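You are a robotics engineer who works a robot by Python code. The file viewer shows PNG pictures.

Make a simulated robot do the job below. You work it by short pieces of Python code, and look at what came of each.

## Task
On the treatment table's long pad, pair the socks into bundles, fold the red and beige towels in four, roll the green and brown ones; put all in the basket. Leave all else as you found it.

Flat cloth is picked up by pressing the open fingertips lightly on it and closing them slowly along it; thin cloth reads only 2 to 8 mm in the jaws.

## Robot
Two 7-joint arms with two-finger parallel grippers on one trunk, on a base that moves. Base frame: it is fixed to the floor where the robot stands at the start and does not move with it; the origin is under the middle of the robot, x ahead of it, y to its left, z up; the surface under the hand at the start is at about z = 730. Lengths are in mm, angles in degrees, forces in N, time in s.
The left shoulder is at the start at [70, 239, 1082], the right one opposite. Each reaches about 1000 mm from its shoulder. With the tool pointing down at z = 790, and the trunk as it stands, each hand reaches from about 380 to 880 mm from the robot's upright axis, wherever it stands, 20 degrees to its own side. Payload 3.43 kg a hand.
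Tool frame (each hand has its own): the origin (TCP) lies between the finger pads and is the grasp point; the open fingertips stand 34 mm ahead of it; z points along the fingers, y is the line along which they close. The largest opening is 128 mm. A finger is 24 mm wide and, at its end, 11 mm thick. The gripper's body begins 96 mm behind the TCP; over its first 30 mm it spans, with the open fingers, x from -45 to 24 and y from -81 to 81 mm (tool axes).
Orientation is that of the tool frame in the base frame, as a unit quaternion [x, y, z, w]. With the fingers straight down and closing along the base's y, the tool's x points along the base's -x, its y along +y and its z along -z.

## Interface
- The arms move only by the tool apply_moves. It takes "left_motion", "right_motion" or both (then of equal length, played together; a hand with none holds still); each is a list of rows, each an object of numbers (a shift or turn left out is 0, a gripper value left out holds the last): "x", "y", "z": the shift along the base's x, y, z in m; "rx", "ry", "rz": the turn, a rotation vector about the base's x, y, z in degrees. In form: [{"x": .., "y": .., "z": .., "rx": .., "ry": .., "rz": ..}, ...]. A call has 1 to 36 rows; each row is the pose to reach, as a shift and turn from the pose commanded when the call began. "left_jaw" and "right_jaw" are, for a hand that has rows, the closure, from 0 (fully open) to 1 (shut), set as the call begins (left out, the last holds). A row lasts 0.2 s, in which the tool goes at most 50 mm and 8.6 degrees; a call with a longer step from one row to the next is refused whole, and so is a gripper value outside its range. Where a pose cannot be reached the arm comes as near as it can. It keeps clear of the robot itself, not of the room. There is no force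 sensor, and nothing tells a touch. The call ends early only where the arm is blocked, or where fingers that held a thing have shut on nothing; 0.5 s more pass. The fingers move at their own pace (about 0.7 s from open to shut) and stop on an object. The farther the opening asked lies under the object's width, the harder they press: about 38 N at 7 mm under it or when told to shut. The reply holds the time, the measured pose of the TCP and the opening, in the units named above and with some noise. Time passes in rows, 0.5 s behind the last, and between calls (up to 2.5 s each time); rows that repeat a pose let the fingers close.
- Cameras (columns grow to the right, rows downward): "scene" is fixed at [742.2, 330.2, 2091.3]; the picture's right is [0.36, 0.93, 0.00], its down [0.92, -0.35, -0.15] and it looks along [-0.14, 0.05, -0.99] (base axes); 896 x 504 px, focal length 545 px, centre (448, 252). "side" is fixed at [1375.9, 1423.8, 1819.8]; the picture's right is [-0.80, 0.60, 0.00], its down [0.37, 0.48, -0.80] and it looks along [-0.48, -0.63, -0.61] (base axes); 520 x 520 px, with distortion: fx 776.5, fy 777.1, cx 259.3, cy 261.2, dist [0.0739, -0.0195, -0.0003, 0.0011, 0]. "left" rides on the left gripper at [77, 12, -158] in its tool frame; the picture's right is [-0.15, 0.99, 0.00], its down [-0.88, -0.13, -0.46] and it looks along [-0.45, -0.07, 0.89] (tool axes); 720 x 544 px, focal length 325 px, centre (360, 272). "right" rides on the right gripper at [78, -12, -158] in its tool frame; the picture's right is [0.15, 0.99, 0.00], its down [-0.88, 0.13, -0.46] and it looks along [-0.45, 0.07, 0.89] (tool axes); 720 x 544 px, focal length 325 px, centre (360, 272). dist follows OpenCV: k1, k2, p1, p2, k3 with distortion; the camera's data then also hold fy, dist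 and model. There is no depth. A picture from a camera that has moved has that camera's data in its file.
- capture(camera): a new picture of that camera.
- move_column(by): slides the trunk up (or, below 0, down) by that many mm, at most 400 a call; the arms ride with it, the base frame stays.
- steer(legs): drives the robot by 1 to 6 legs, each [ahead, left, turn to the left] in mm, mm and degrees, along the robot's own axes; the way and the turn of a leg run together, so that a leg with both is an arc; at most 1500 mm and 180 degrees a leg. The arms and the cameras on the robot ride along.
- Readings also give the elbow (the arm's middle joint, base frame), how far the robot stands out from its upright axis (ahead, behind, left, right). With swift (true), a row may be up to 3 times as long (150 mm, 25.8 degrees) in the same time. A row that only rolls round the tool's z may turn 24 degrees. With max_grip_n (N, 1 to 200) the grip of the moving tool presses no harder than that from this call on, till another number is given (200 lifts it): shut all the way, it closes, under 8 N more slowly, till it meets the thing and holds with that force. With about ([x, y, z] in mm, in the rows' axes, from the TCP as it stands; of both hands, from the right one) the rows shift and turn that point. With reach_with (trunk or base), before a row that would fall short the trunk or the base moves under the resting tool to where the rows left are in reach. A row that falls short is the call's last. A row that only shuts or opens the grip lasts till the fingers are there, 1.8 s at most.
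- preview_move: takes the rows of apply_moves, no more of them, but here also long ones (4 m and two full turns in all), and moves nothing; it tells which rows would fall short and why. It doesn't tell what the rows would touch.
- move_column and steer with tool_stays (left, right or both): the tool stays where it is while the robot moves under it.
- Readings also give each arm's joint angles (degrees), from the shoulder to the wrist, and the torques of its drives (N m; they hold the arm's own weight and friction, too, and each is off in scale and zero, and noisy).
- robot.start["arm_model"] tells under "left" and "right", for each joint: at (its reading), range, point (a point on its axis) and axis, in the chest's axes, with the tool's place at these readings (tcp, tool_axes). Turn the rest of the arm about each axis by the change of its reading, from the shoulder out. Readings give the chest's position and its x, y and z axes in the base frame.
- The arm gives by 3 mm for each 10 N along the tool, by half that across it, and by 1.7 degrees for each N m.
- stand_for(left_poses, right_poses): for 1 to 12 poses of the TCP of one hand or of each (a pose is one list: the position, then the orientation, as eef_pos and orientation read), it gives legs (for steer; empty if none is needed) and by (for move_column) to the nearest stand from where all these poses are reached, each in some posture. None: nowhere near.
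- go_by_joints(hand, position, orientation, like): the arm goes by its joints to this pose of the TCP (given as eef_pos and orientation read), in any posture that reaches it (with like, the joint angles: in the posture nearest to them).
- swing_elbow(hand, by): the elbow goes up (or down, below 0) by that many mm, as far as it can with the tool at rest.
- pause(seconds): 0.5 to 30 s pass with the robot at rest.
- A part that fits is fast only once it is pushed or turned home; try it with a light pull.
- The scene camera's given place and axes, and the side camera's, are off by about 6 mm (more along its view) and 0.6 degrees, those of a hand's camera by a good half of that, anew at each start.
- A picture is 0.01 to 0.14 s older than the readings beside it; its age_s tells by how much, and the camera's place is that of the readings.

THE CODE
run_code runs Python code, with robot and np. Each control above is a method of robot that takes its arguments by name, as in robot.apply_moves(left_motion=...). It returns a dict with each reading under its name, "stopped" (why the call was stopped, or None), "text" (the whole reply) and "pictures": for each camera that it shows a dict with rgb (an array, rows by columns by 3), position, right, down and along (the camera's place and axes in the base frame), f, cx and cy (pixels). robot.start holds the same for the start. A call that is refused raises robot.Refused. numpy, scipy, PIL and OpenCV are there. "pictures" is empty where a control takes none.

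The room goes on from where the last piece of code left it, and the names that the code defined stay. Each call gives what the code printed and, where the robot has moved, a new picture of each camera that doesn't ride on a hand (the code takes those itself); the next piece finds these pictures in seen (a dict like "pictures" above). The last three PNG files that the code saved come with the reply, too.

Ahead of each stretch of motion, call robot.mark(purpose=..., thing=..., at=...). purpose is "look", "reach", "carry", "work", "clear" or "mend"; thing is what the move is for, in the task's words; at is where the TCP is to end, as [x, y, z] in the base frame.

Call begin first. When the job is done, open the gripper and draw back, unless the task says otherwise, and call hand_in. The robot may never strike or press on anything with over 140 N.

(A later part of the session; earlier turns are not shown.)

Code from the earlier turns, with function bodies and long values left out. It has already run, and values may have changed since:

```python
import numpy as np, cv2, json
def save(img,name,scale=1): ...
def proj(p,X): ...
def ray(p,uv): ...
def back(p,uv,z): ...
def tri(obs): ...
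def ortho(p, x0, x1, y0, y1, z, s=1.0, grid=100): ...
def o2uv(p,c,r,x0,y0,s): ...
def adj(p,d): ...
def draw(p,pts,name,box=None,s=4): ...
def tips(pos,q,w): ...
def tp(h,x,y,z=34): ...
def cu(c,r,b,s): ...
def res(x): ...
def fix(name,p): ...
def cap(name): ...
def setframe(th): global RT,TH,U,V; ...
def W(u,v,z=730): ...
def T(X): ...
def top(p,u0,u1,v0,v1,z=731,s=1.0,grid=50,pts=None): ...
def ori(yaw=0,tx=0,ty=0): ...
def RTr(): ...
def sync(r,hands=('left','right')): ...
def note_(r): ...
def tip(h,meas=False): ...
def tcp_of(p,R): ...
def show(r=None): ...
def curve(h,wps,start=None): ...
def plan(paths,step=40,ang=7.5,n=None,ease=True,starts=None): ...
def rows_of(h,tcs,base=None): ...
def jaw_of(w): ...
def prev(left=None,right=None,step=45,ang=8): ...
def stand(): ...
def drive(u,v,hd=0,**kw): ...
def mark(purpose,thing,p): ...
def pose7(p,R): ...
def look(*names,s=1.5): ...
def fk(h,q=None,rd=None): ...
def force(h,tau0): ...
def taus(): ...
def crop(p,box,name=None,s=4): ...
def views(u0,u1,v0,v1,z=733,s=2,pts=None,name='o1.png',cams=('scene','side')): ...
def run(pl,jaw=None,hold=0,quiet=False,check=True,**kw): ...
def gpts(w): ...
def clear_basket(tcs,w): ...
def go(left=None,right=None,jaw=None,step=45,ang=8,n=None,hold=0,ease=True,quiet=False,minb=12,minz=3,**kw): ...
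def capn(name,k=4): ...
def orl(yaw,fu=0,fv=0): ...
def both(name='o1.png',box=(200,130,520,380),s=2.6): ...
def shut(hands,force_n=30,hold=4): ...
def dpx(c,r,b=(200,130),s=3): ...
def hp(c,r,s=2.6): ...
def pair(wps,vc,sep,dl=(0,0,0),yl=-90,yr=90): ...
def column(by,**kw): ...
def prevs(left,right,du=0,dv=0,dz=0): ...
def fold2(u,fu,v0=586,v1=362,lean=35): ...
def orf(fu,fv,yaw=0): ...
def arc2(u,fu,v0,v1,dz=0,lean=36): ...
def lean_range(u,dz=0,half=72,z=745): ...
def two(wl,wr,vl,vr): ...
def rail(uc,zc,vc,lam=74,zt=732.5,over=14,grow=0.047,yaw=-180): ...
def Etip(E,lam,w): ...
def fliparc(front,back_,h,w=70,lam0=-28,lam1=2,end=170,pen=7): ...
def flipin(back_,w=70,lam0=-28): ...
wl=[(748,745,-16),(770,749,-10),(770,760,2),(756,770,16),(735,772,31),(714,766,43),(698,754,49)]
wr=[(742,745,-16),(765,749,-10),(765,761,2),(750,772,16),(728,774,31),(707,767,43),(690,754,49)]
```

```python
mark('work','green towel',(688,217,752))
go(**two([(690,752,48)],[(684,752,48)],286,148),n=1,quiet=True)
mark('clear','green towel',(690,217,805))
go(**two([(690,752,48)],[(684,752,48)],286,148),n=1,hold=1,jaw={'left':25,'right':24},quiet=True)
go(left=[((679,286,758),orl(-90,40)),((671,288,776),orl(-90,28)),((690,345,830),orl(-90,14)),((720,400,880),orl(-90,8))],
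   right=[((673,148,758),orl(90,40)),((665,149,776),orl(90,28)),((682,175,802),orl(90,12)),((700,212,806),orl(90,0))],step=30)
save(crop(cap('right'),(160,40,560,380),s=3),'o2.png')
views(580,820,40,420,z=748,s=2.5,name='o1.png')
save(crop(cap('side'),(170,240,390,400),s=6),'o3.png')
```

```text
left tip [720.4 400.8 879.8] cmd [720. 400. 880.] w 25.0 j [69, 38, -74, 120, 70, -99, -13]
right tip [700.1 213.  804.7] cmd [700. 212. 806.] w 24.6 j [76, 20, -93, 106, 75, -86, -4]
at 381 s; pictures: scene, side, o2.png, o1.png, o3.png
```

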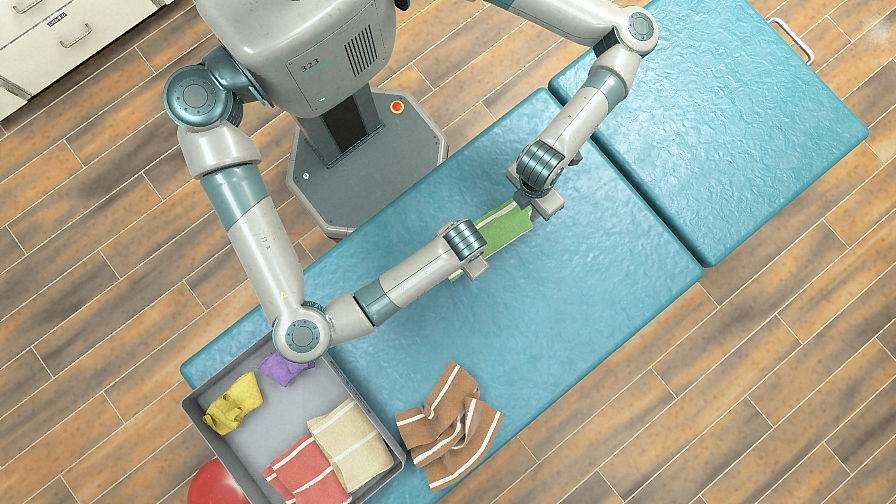

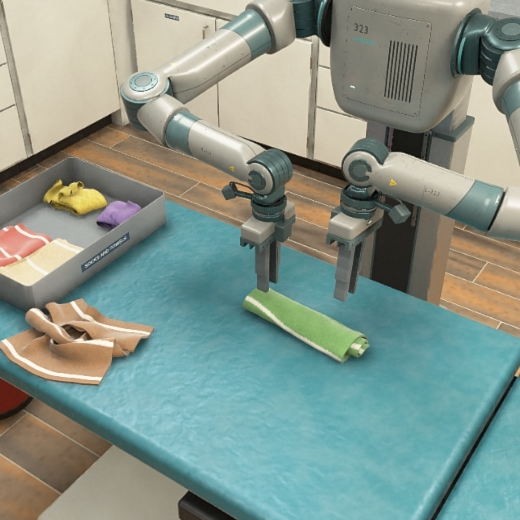

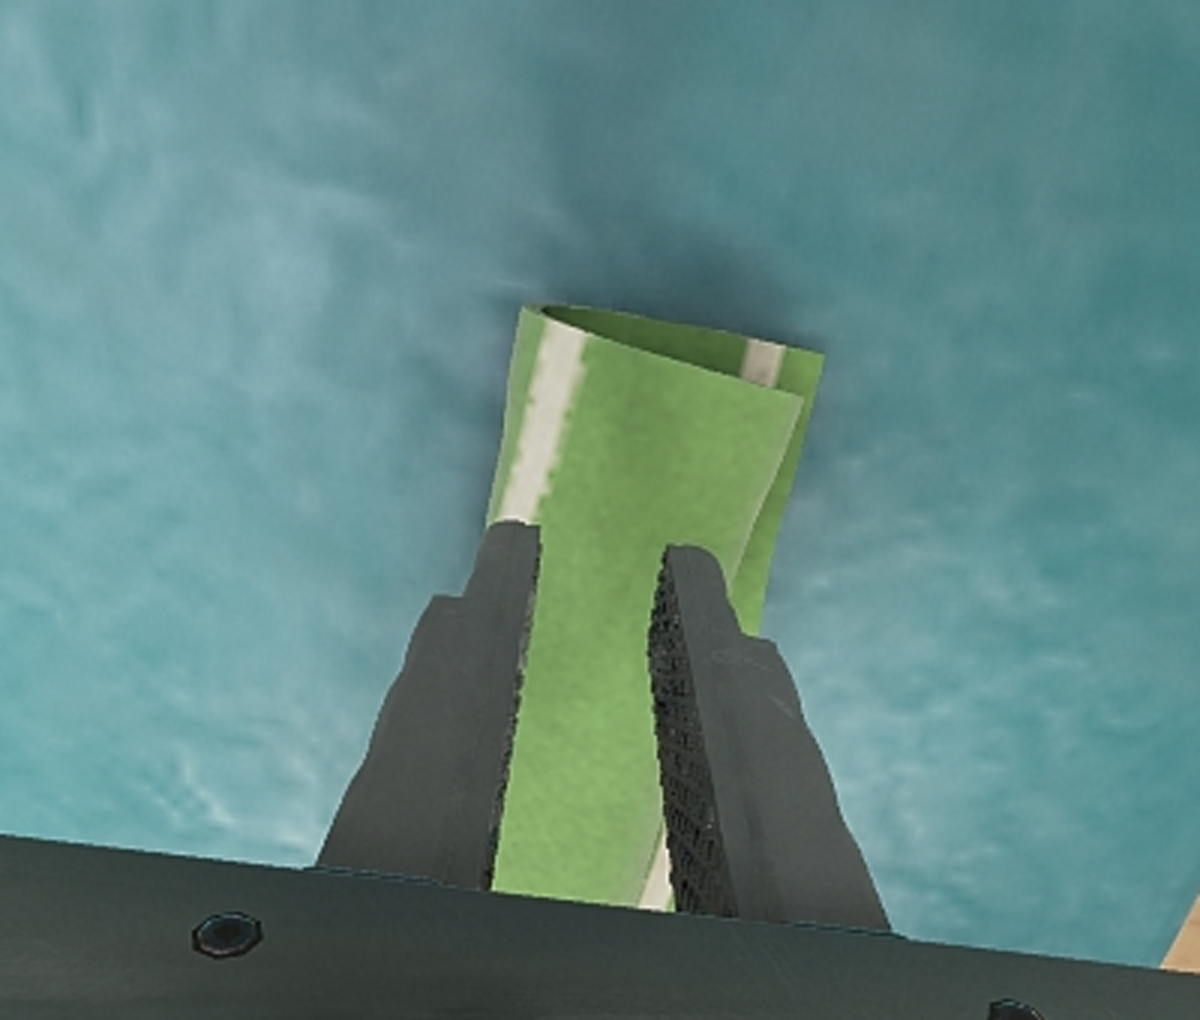

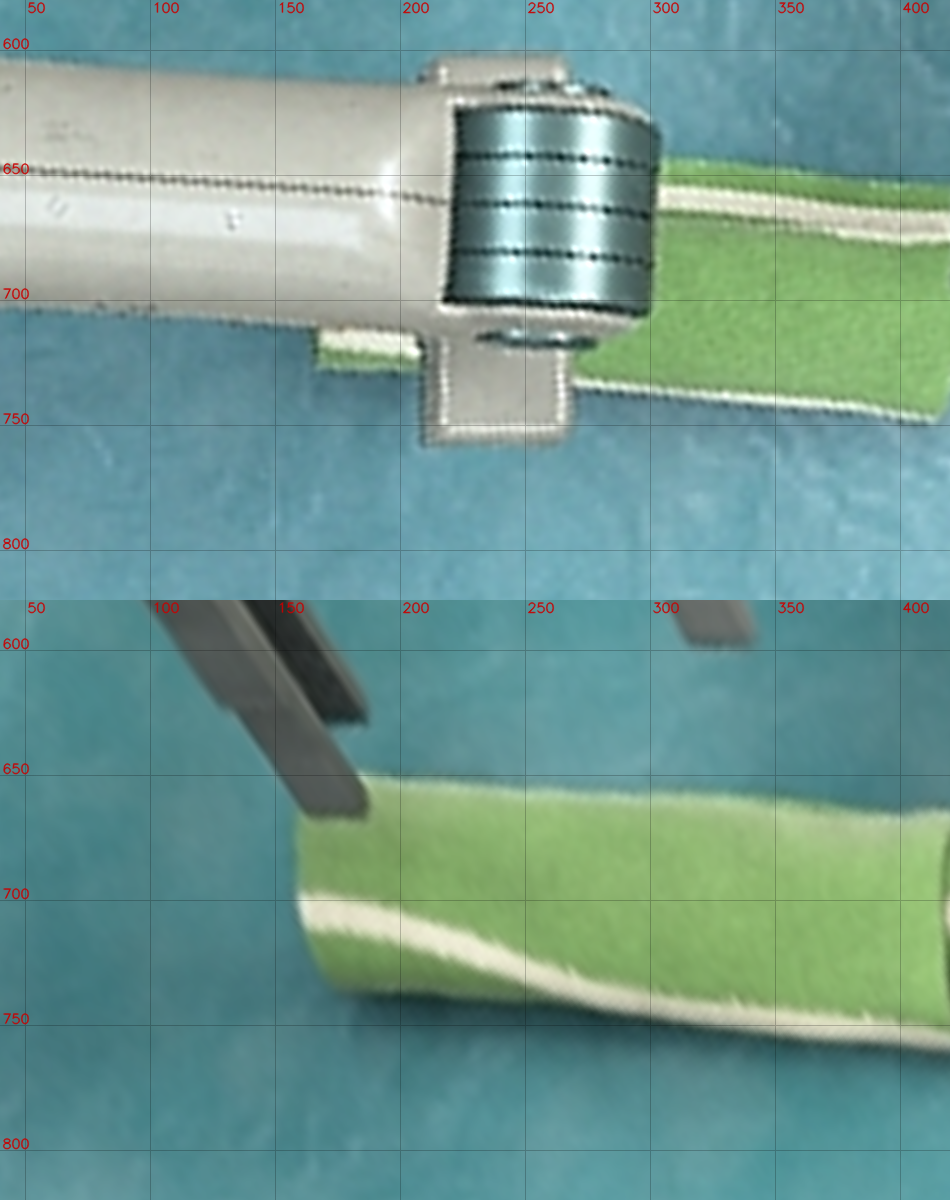

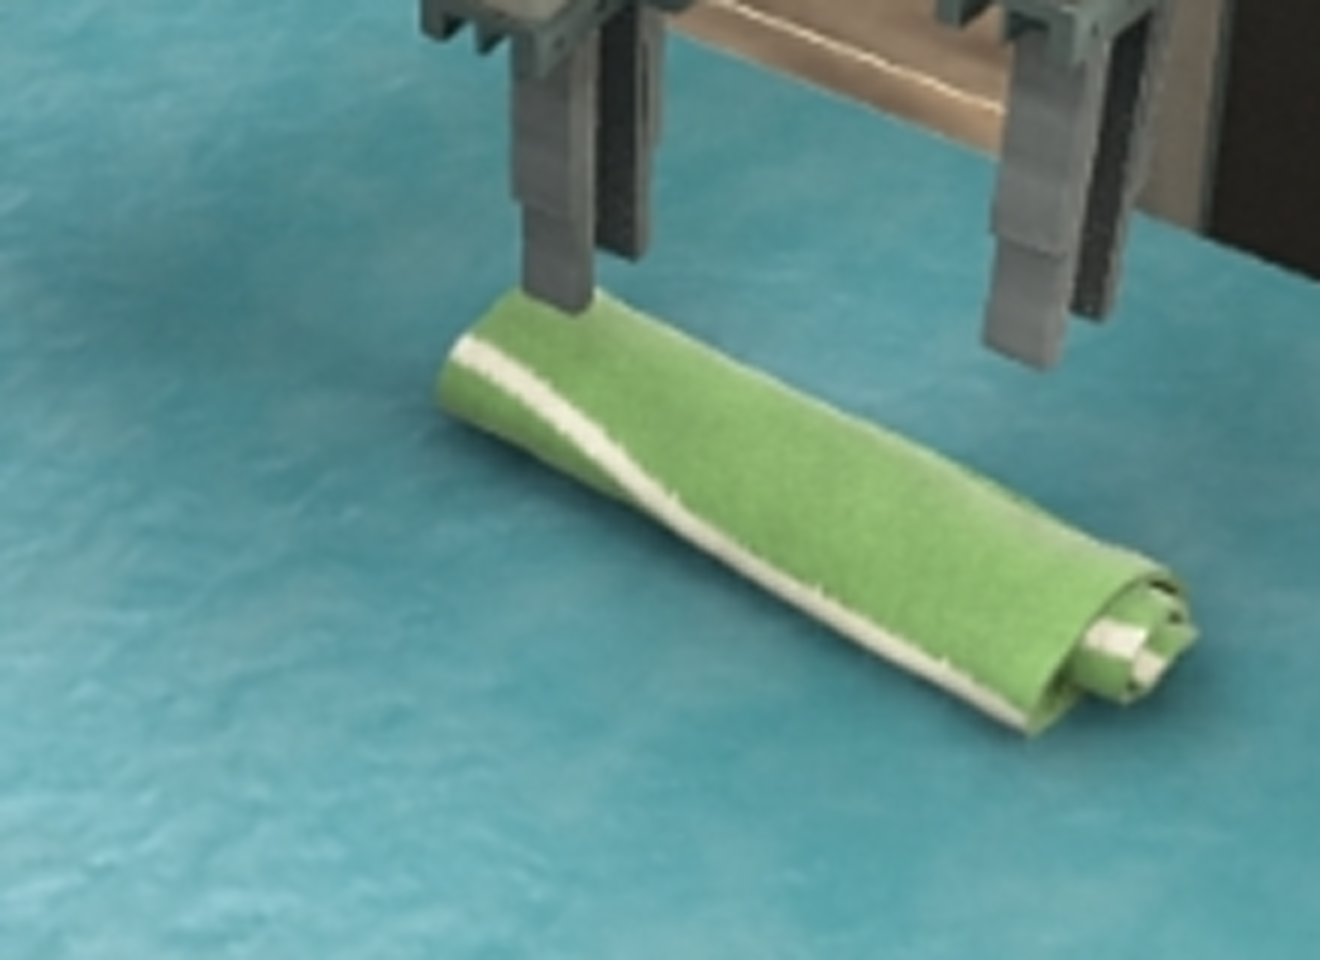

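```python
views(580,820,120,500,z=745,s=2.5,name='o1.png')
save(np.hstack([top(cap('right'),580,820,120,500,745,2.5),top(cap('left'),580,820,120,500,745,2.5)]),'o2.png')
save(np.hstack([crop(cap('left'),(200,130,520,390),s=3),crop(cap('side'),(300,300,400,387),s=9)[:780]]),'o3.png')
```

```text
at 381 s; pictures: o1.png, o2.png, o3.png
```

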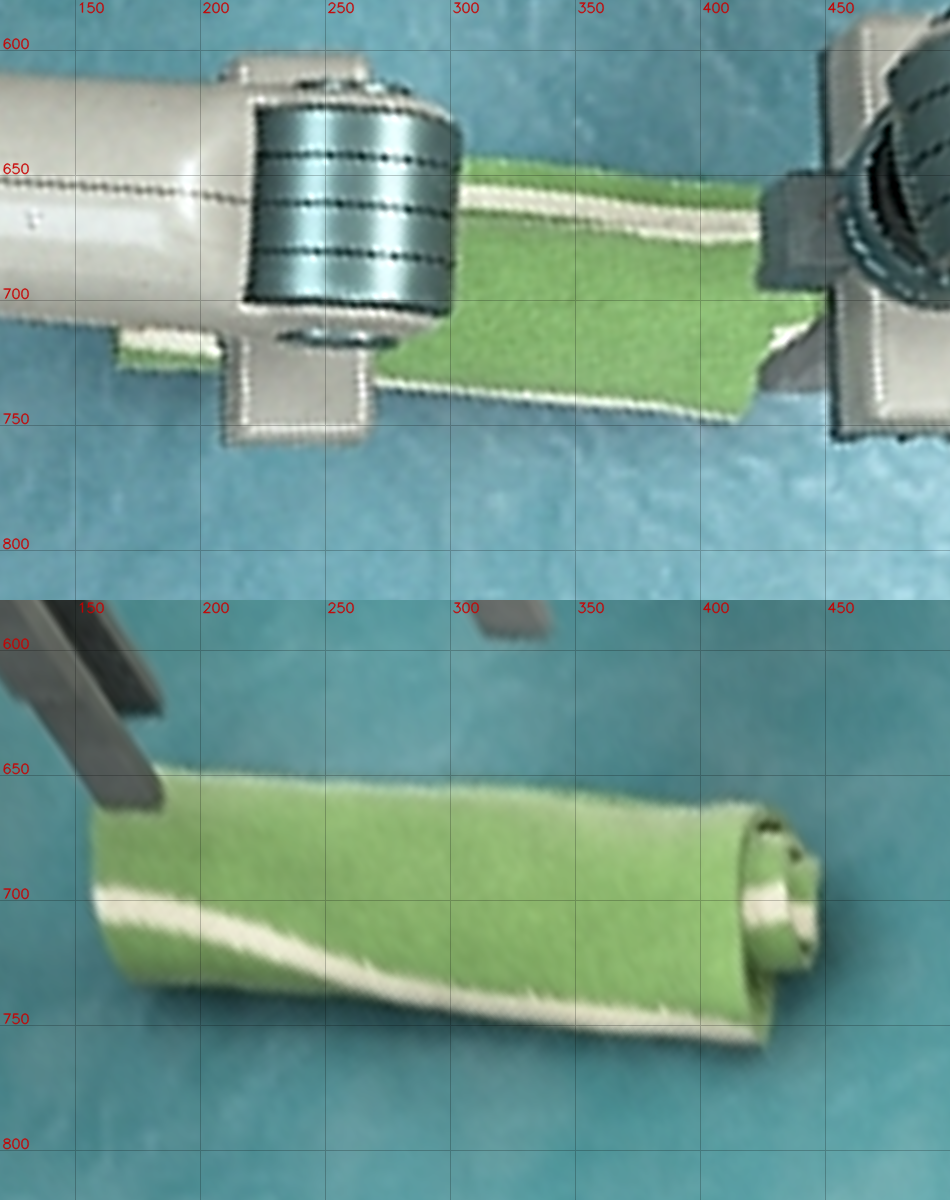

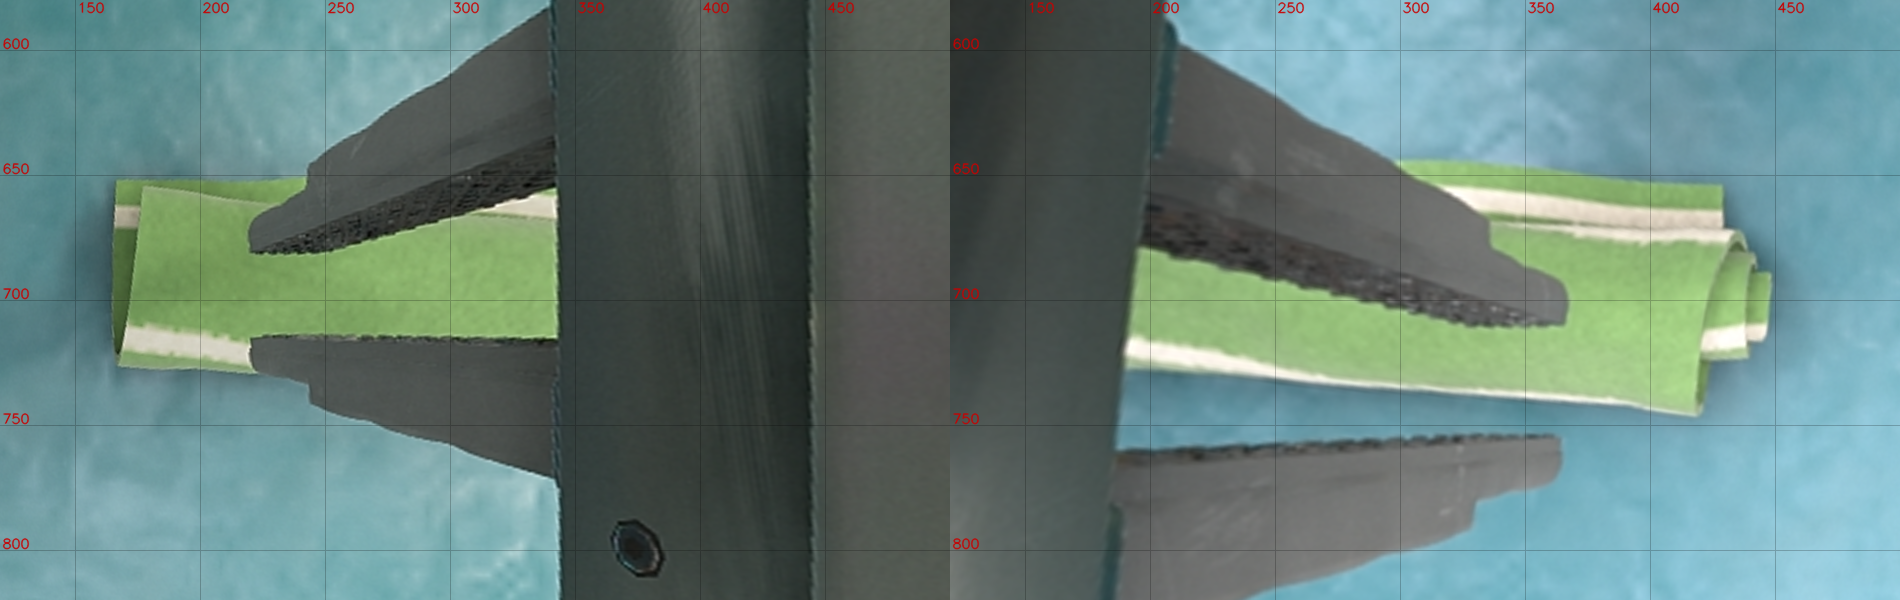

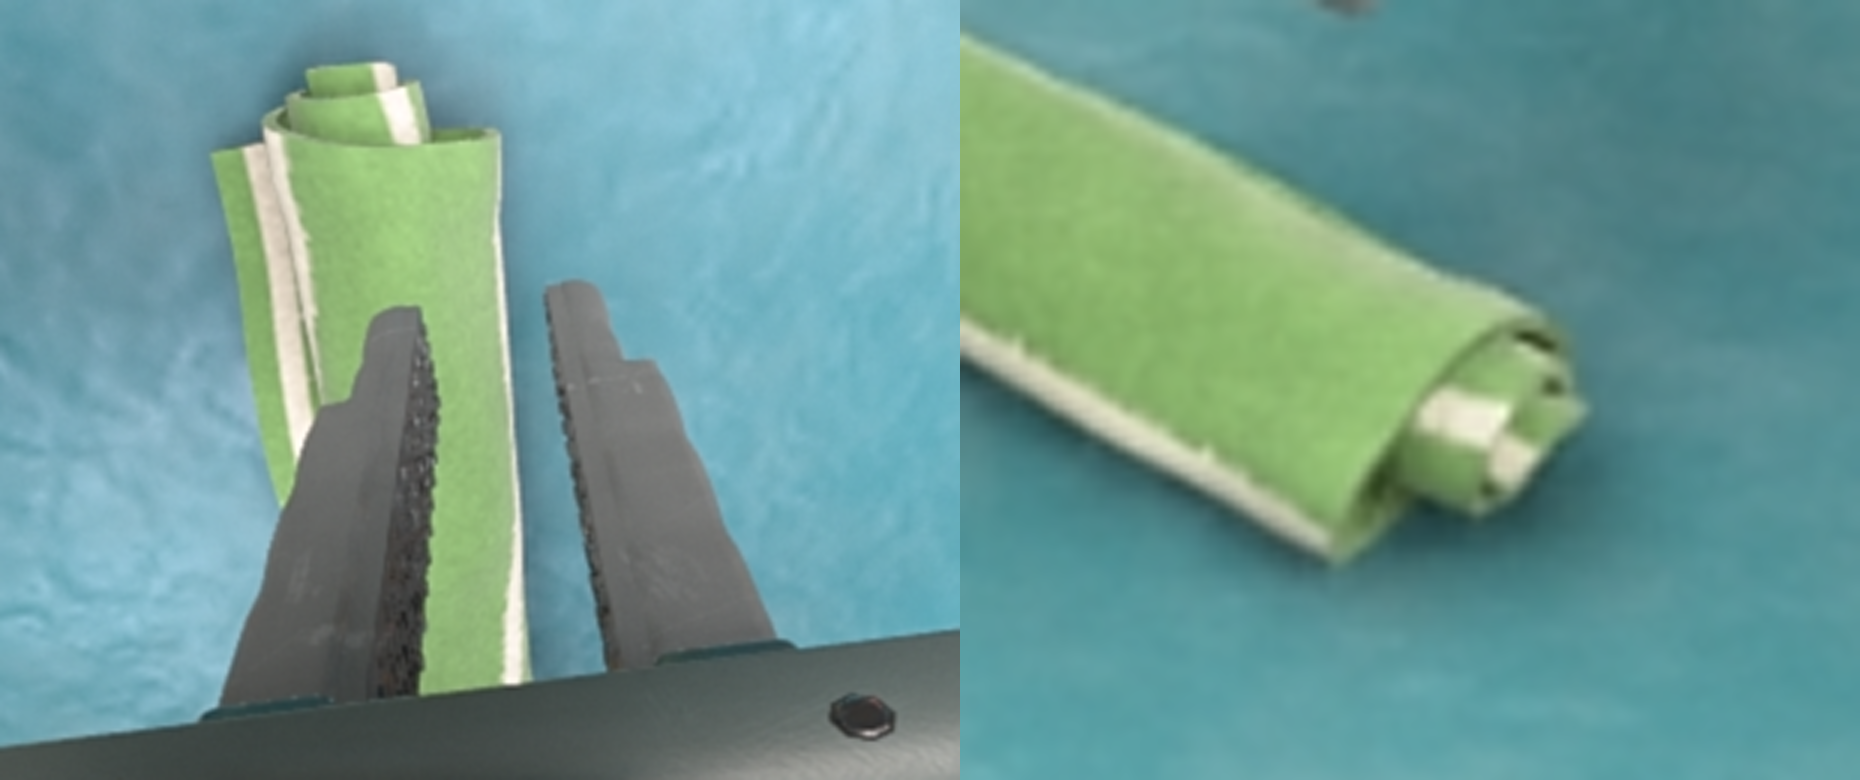

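```python
mark('mend','green towel',(710,300,742))
go(left=[((716,380,810),orl(-90,-6)),((715,372,775),orl(-90,-12)),((713,372,742.5),orl(-90,-12))],
   right=[((706,224,795),orl(90,-6)),((708,228,775),orl(90,-12)),((706,228,742.5),orl(90,-12))],jaw={'left':31,'right':31},step=30)
both('o1.png',box=(140,70,580,340),s=2.1)
shut(['left','right'],force_n=20)
both('o2.png',box=(140,70,580,340),s=2.1)
views(580,820,120,500,z=745,s=2.5,name='o3.png')
```

```text
left tip [713.1 372.4 745.3] cmd [713.  372.  742.5] w 30.8 j [61, 29, -78, 94, 76, -95, -27]
right tip [706.1 229.5 745.8] cmd [706.  228.  742.5] w 31.2 j [71, 15, -94, 88, 84, -84, -17]
left tip [713.9 370.5 744.9] cmd [713.  372.  742.5] w 4.7 j [61, 29, -78, 94, 76, -95, -27]
right tip [706.5 229.7 745.7] cmd [706.  228.  742.5] w 7.0 j [71, 16, -94, 88, 84, -84, -17]
at 385 s; pictures: scene, side, o1.png, o2.png, o3.png
```

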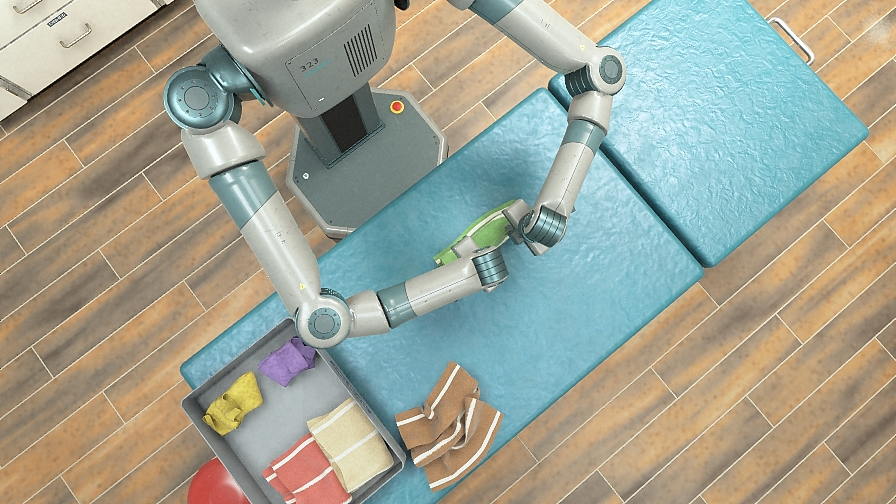

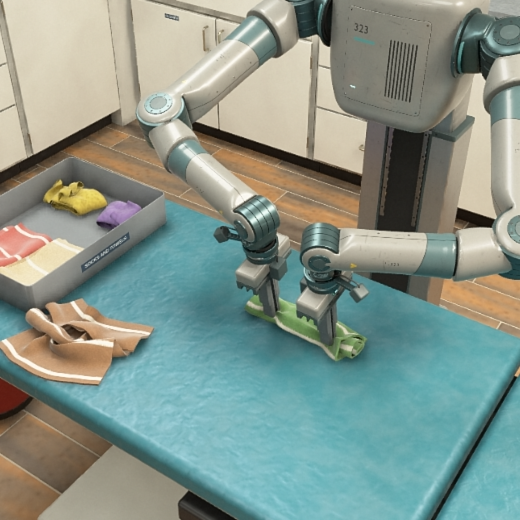

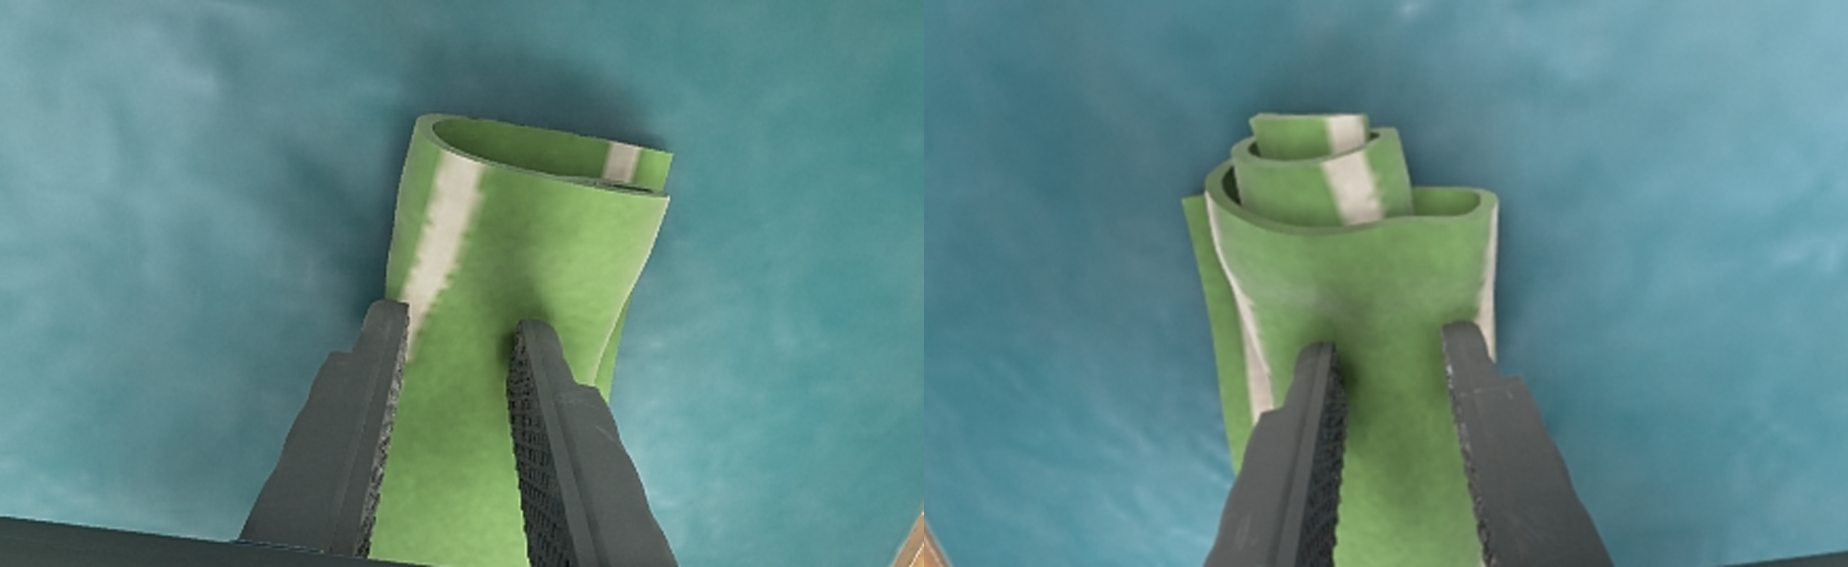

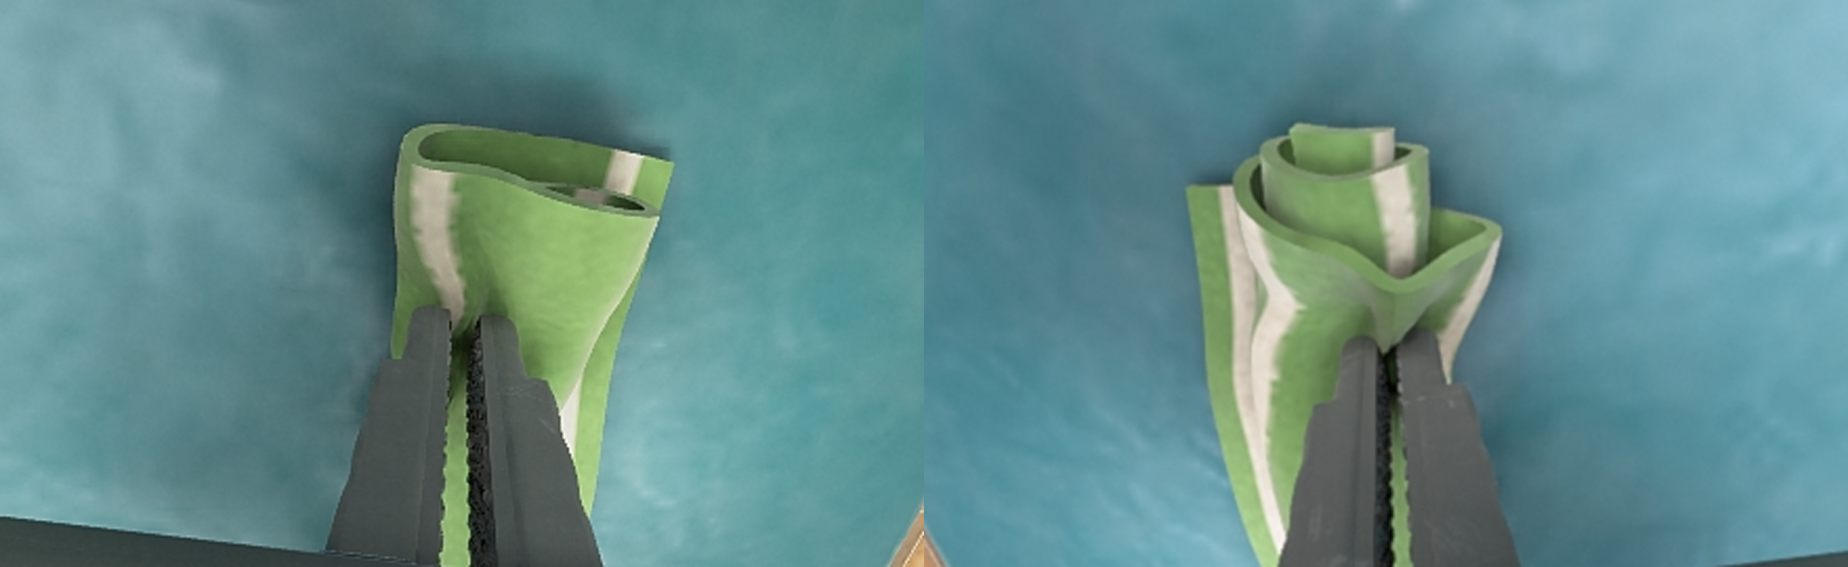

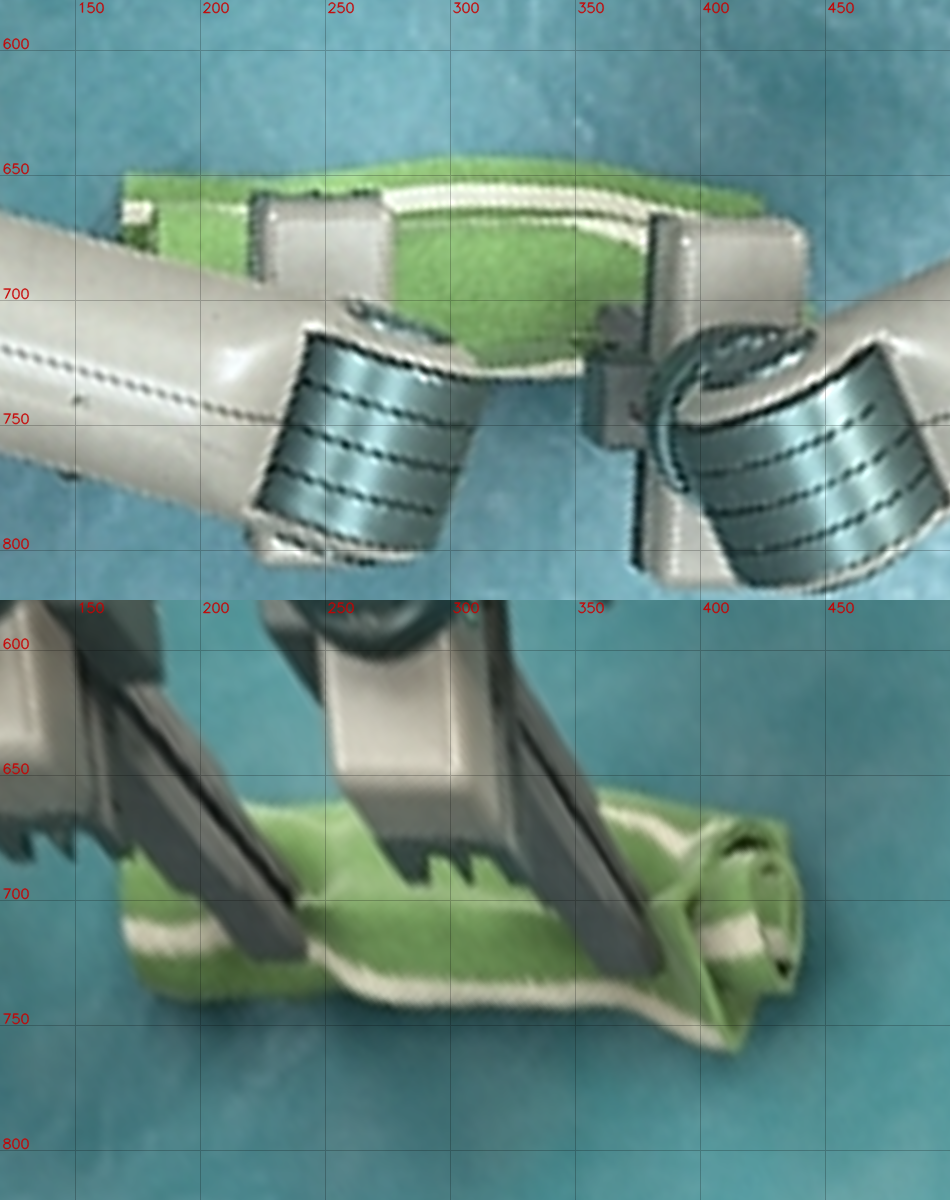

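```python
mark('mend','green towel',(742,300,760))
go(**two([(718,755,-10),(732,760,-8),(745,760,-6)],[(712,755,-10),(727,760,-8),(740,760,-6)],372,228),step=14)
both('o2.png',box=(140,70,580,340),s=2.1)
views(580,820,120,500,z=745,s=2.5,name='o1.png')
save(crop(cap('side'),(210,260,410,400),s=6),'o3.png')
```

```text
left tip [745.3 372.1 760.4] cmd [745. 372. 760.] w 4.3 j [63, 30, -78, 96, 72, -93, -26]
right tip [739.7 228.7 759. ] cmd [740. 228. 760.] w 5.5 j [73, 15, -94, 88, 80, -84, -16]
at 387 s; pictures: scene, side, o2.png, o1.png, o3.png
```

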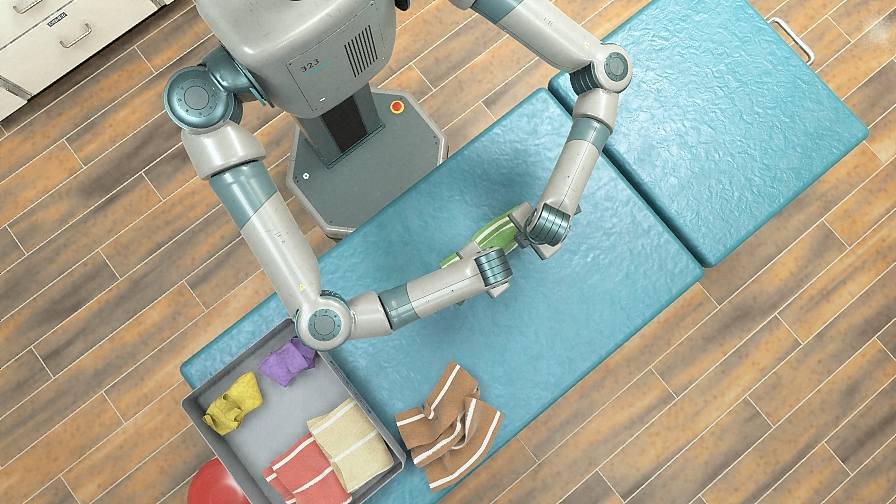

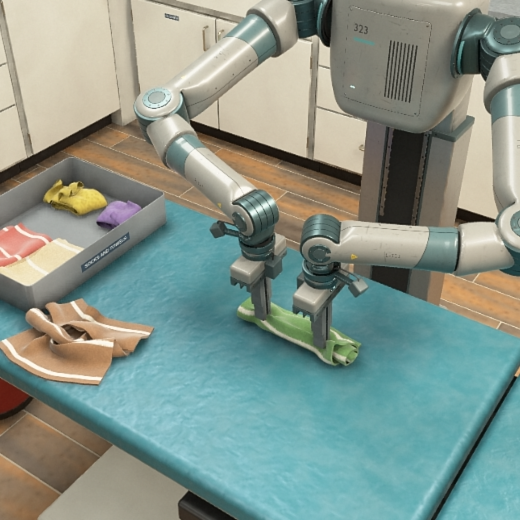

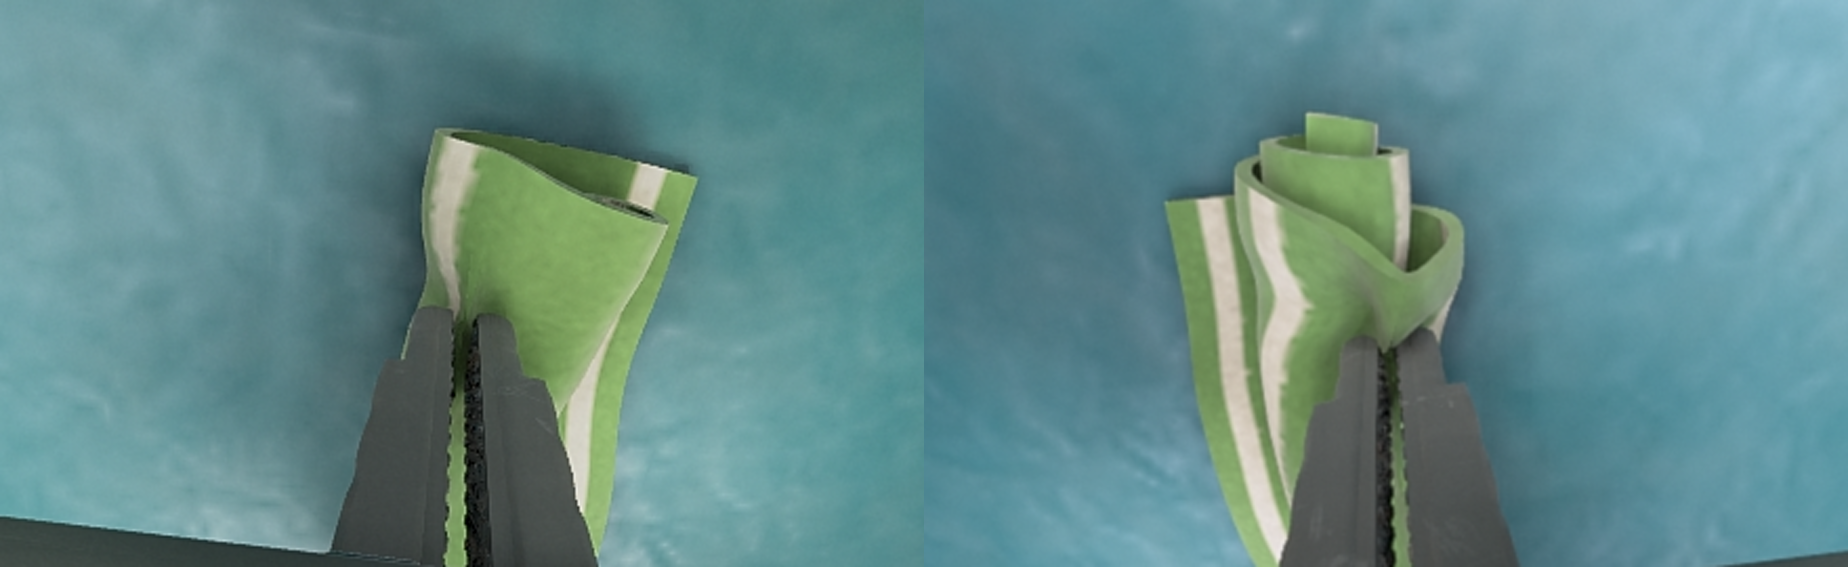

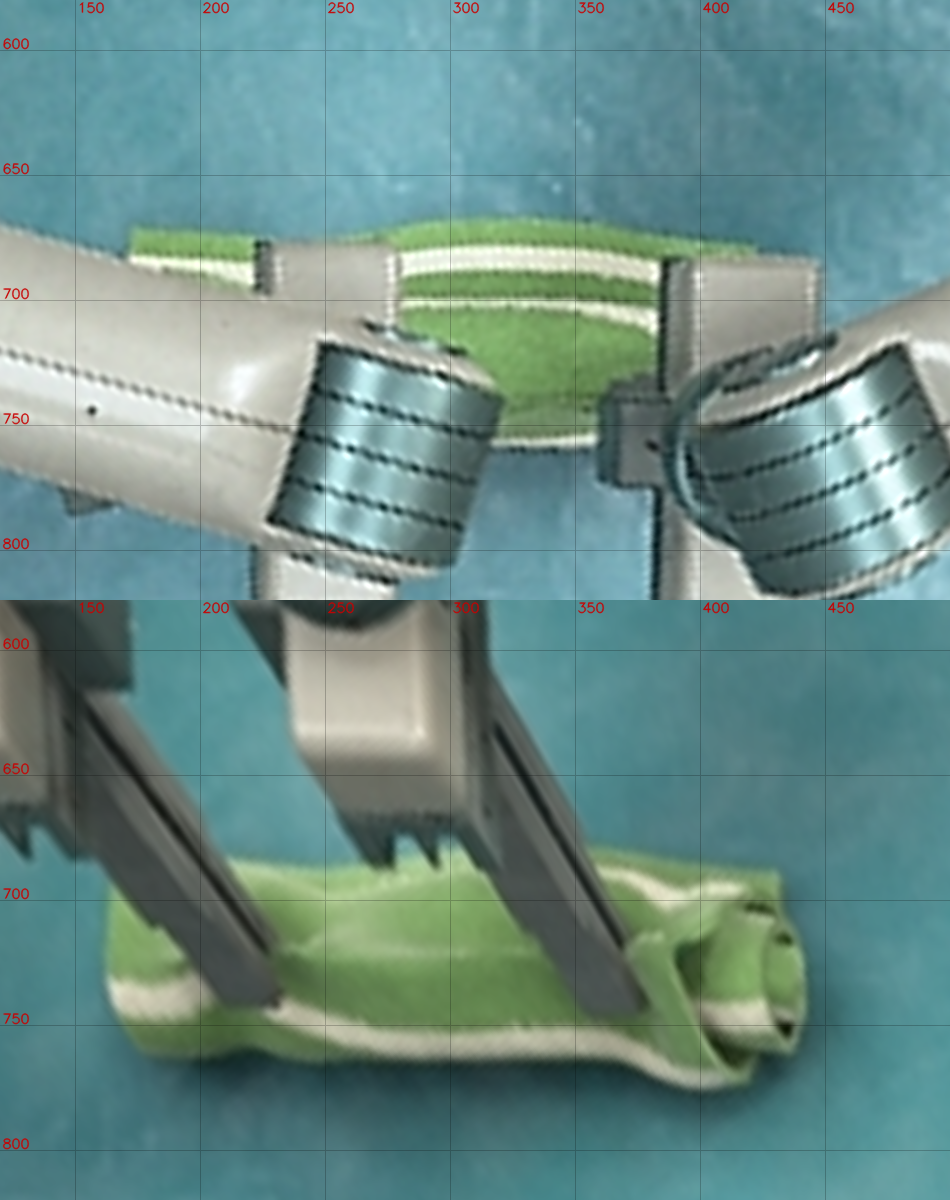

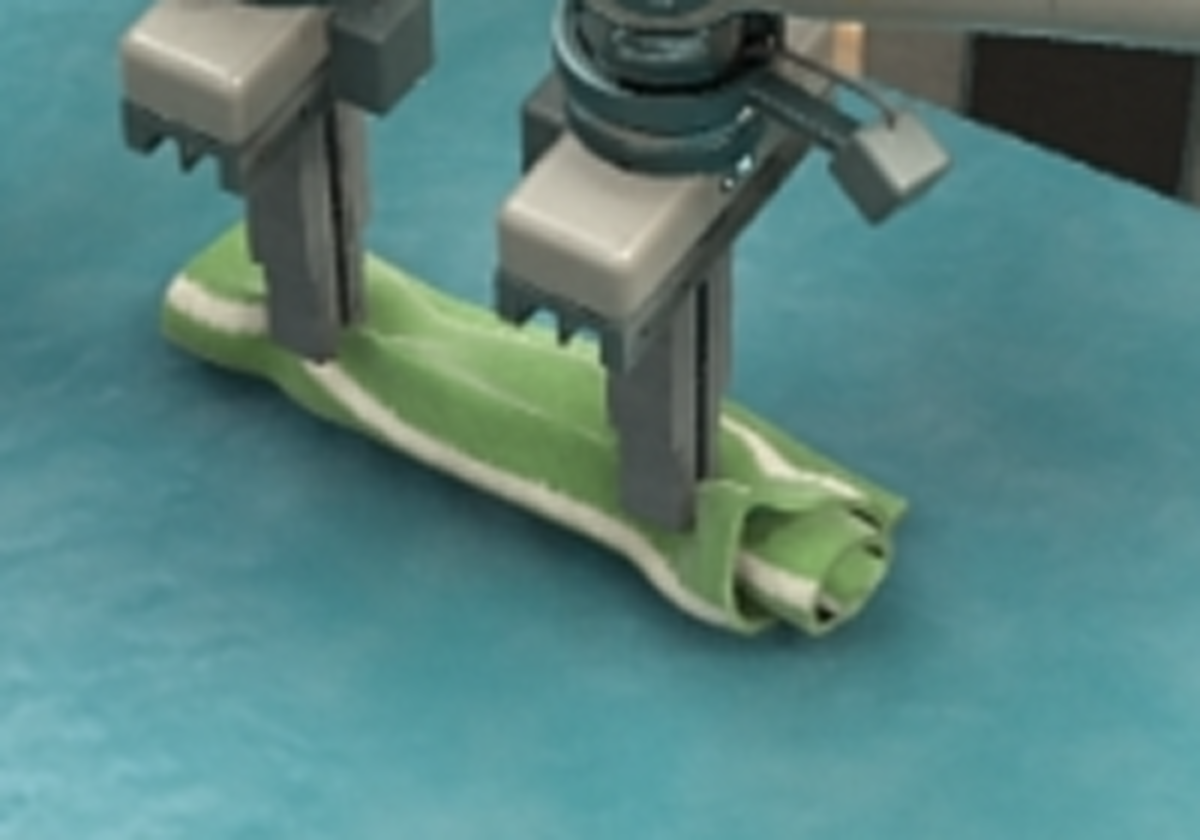

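```python
mark('mend','green towel',(684,320,775))
go(**two([(747,762,-6)],[(742,762,-6)],372,228),n=1,hold=1,jaw={'left':22,'right':22},quiet=True)
go(left=[((746,372,785),orl(-90,-3)),((715,378,790),orl(-90,4)),((684,382,772),orl(-90,10))],right=[((741,228,785),orl(90,-3)),((712,245,790),orl(90,4)),((680,260,772),orl(90,10))],step=30)
views(600,820,120,500,z=738,s=2.5,name='o1.png')
save(np.hstack([top(cap('right'),600,820,120,500,735,2.5),top(cap('left'),600,820,120,500,735,2.5)]),'o2.png')
save(crop(cap('side'),(210,260,410,400),s=6),'o3.png')
```

```text
left tip [684.6 381.9 772.6] cmd [684. 382. 772.] w 22.2 j [59, 37, -81, 122, 54, -92, -9]
right tip [680.  260.4 771.1] cmd [680. 260. 772.] w 22.6 j [74, 14, -99, 110, 60, -86, 10]
at 389 s; pictures: scene, side, o1.png, o2.png, o3.png
```

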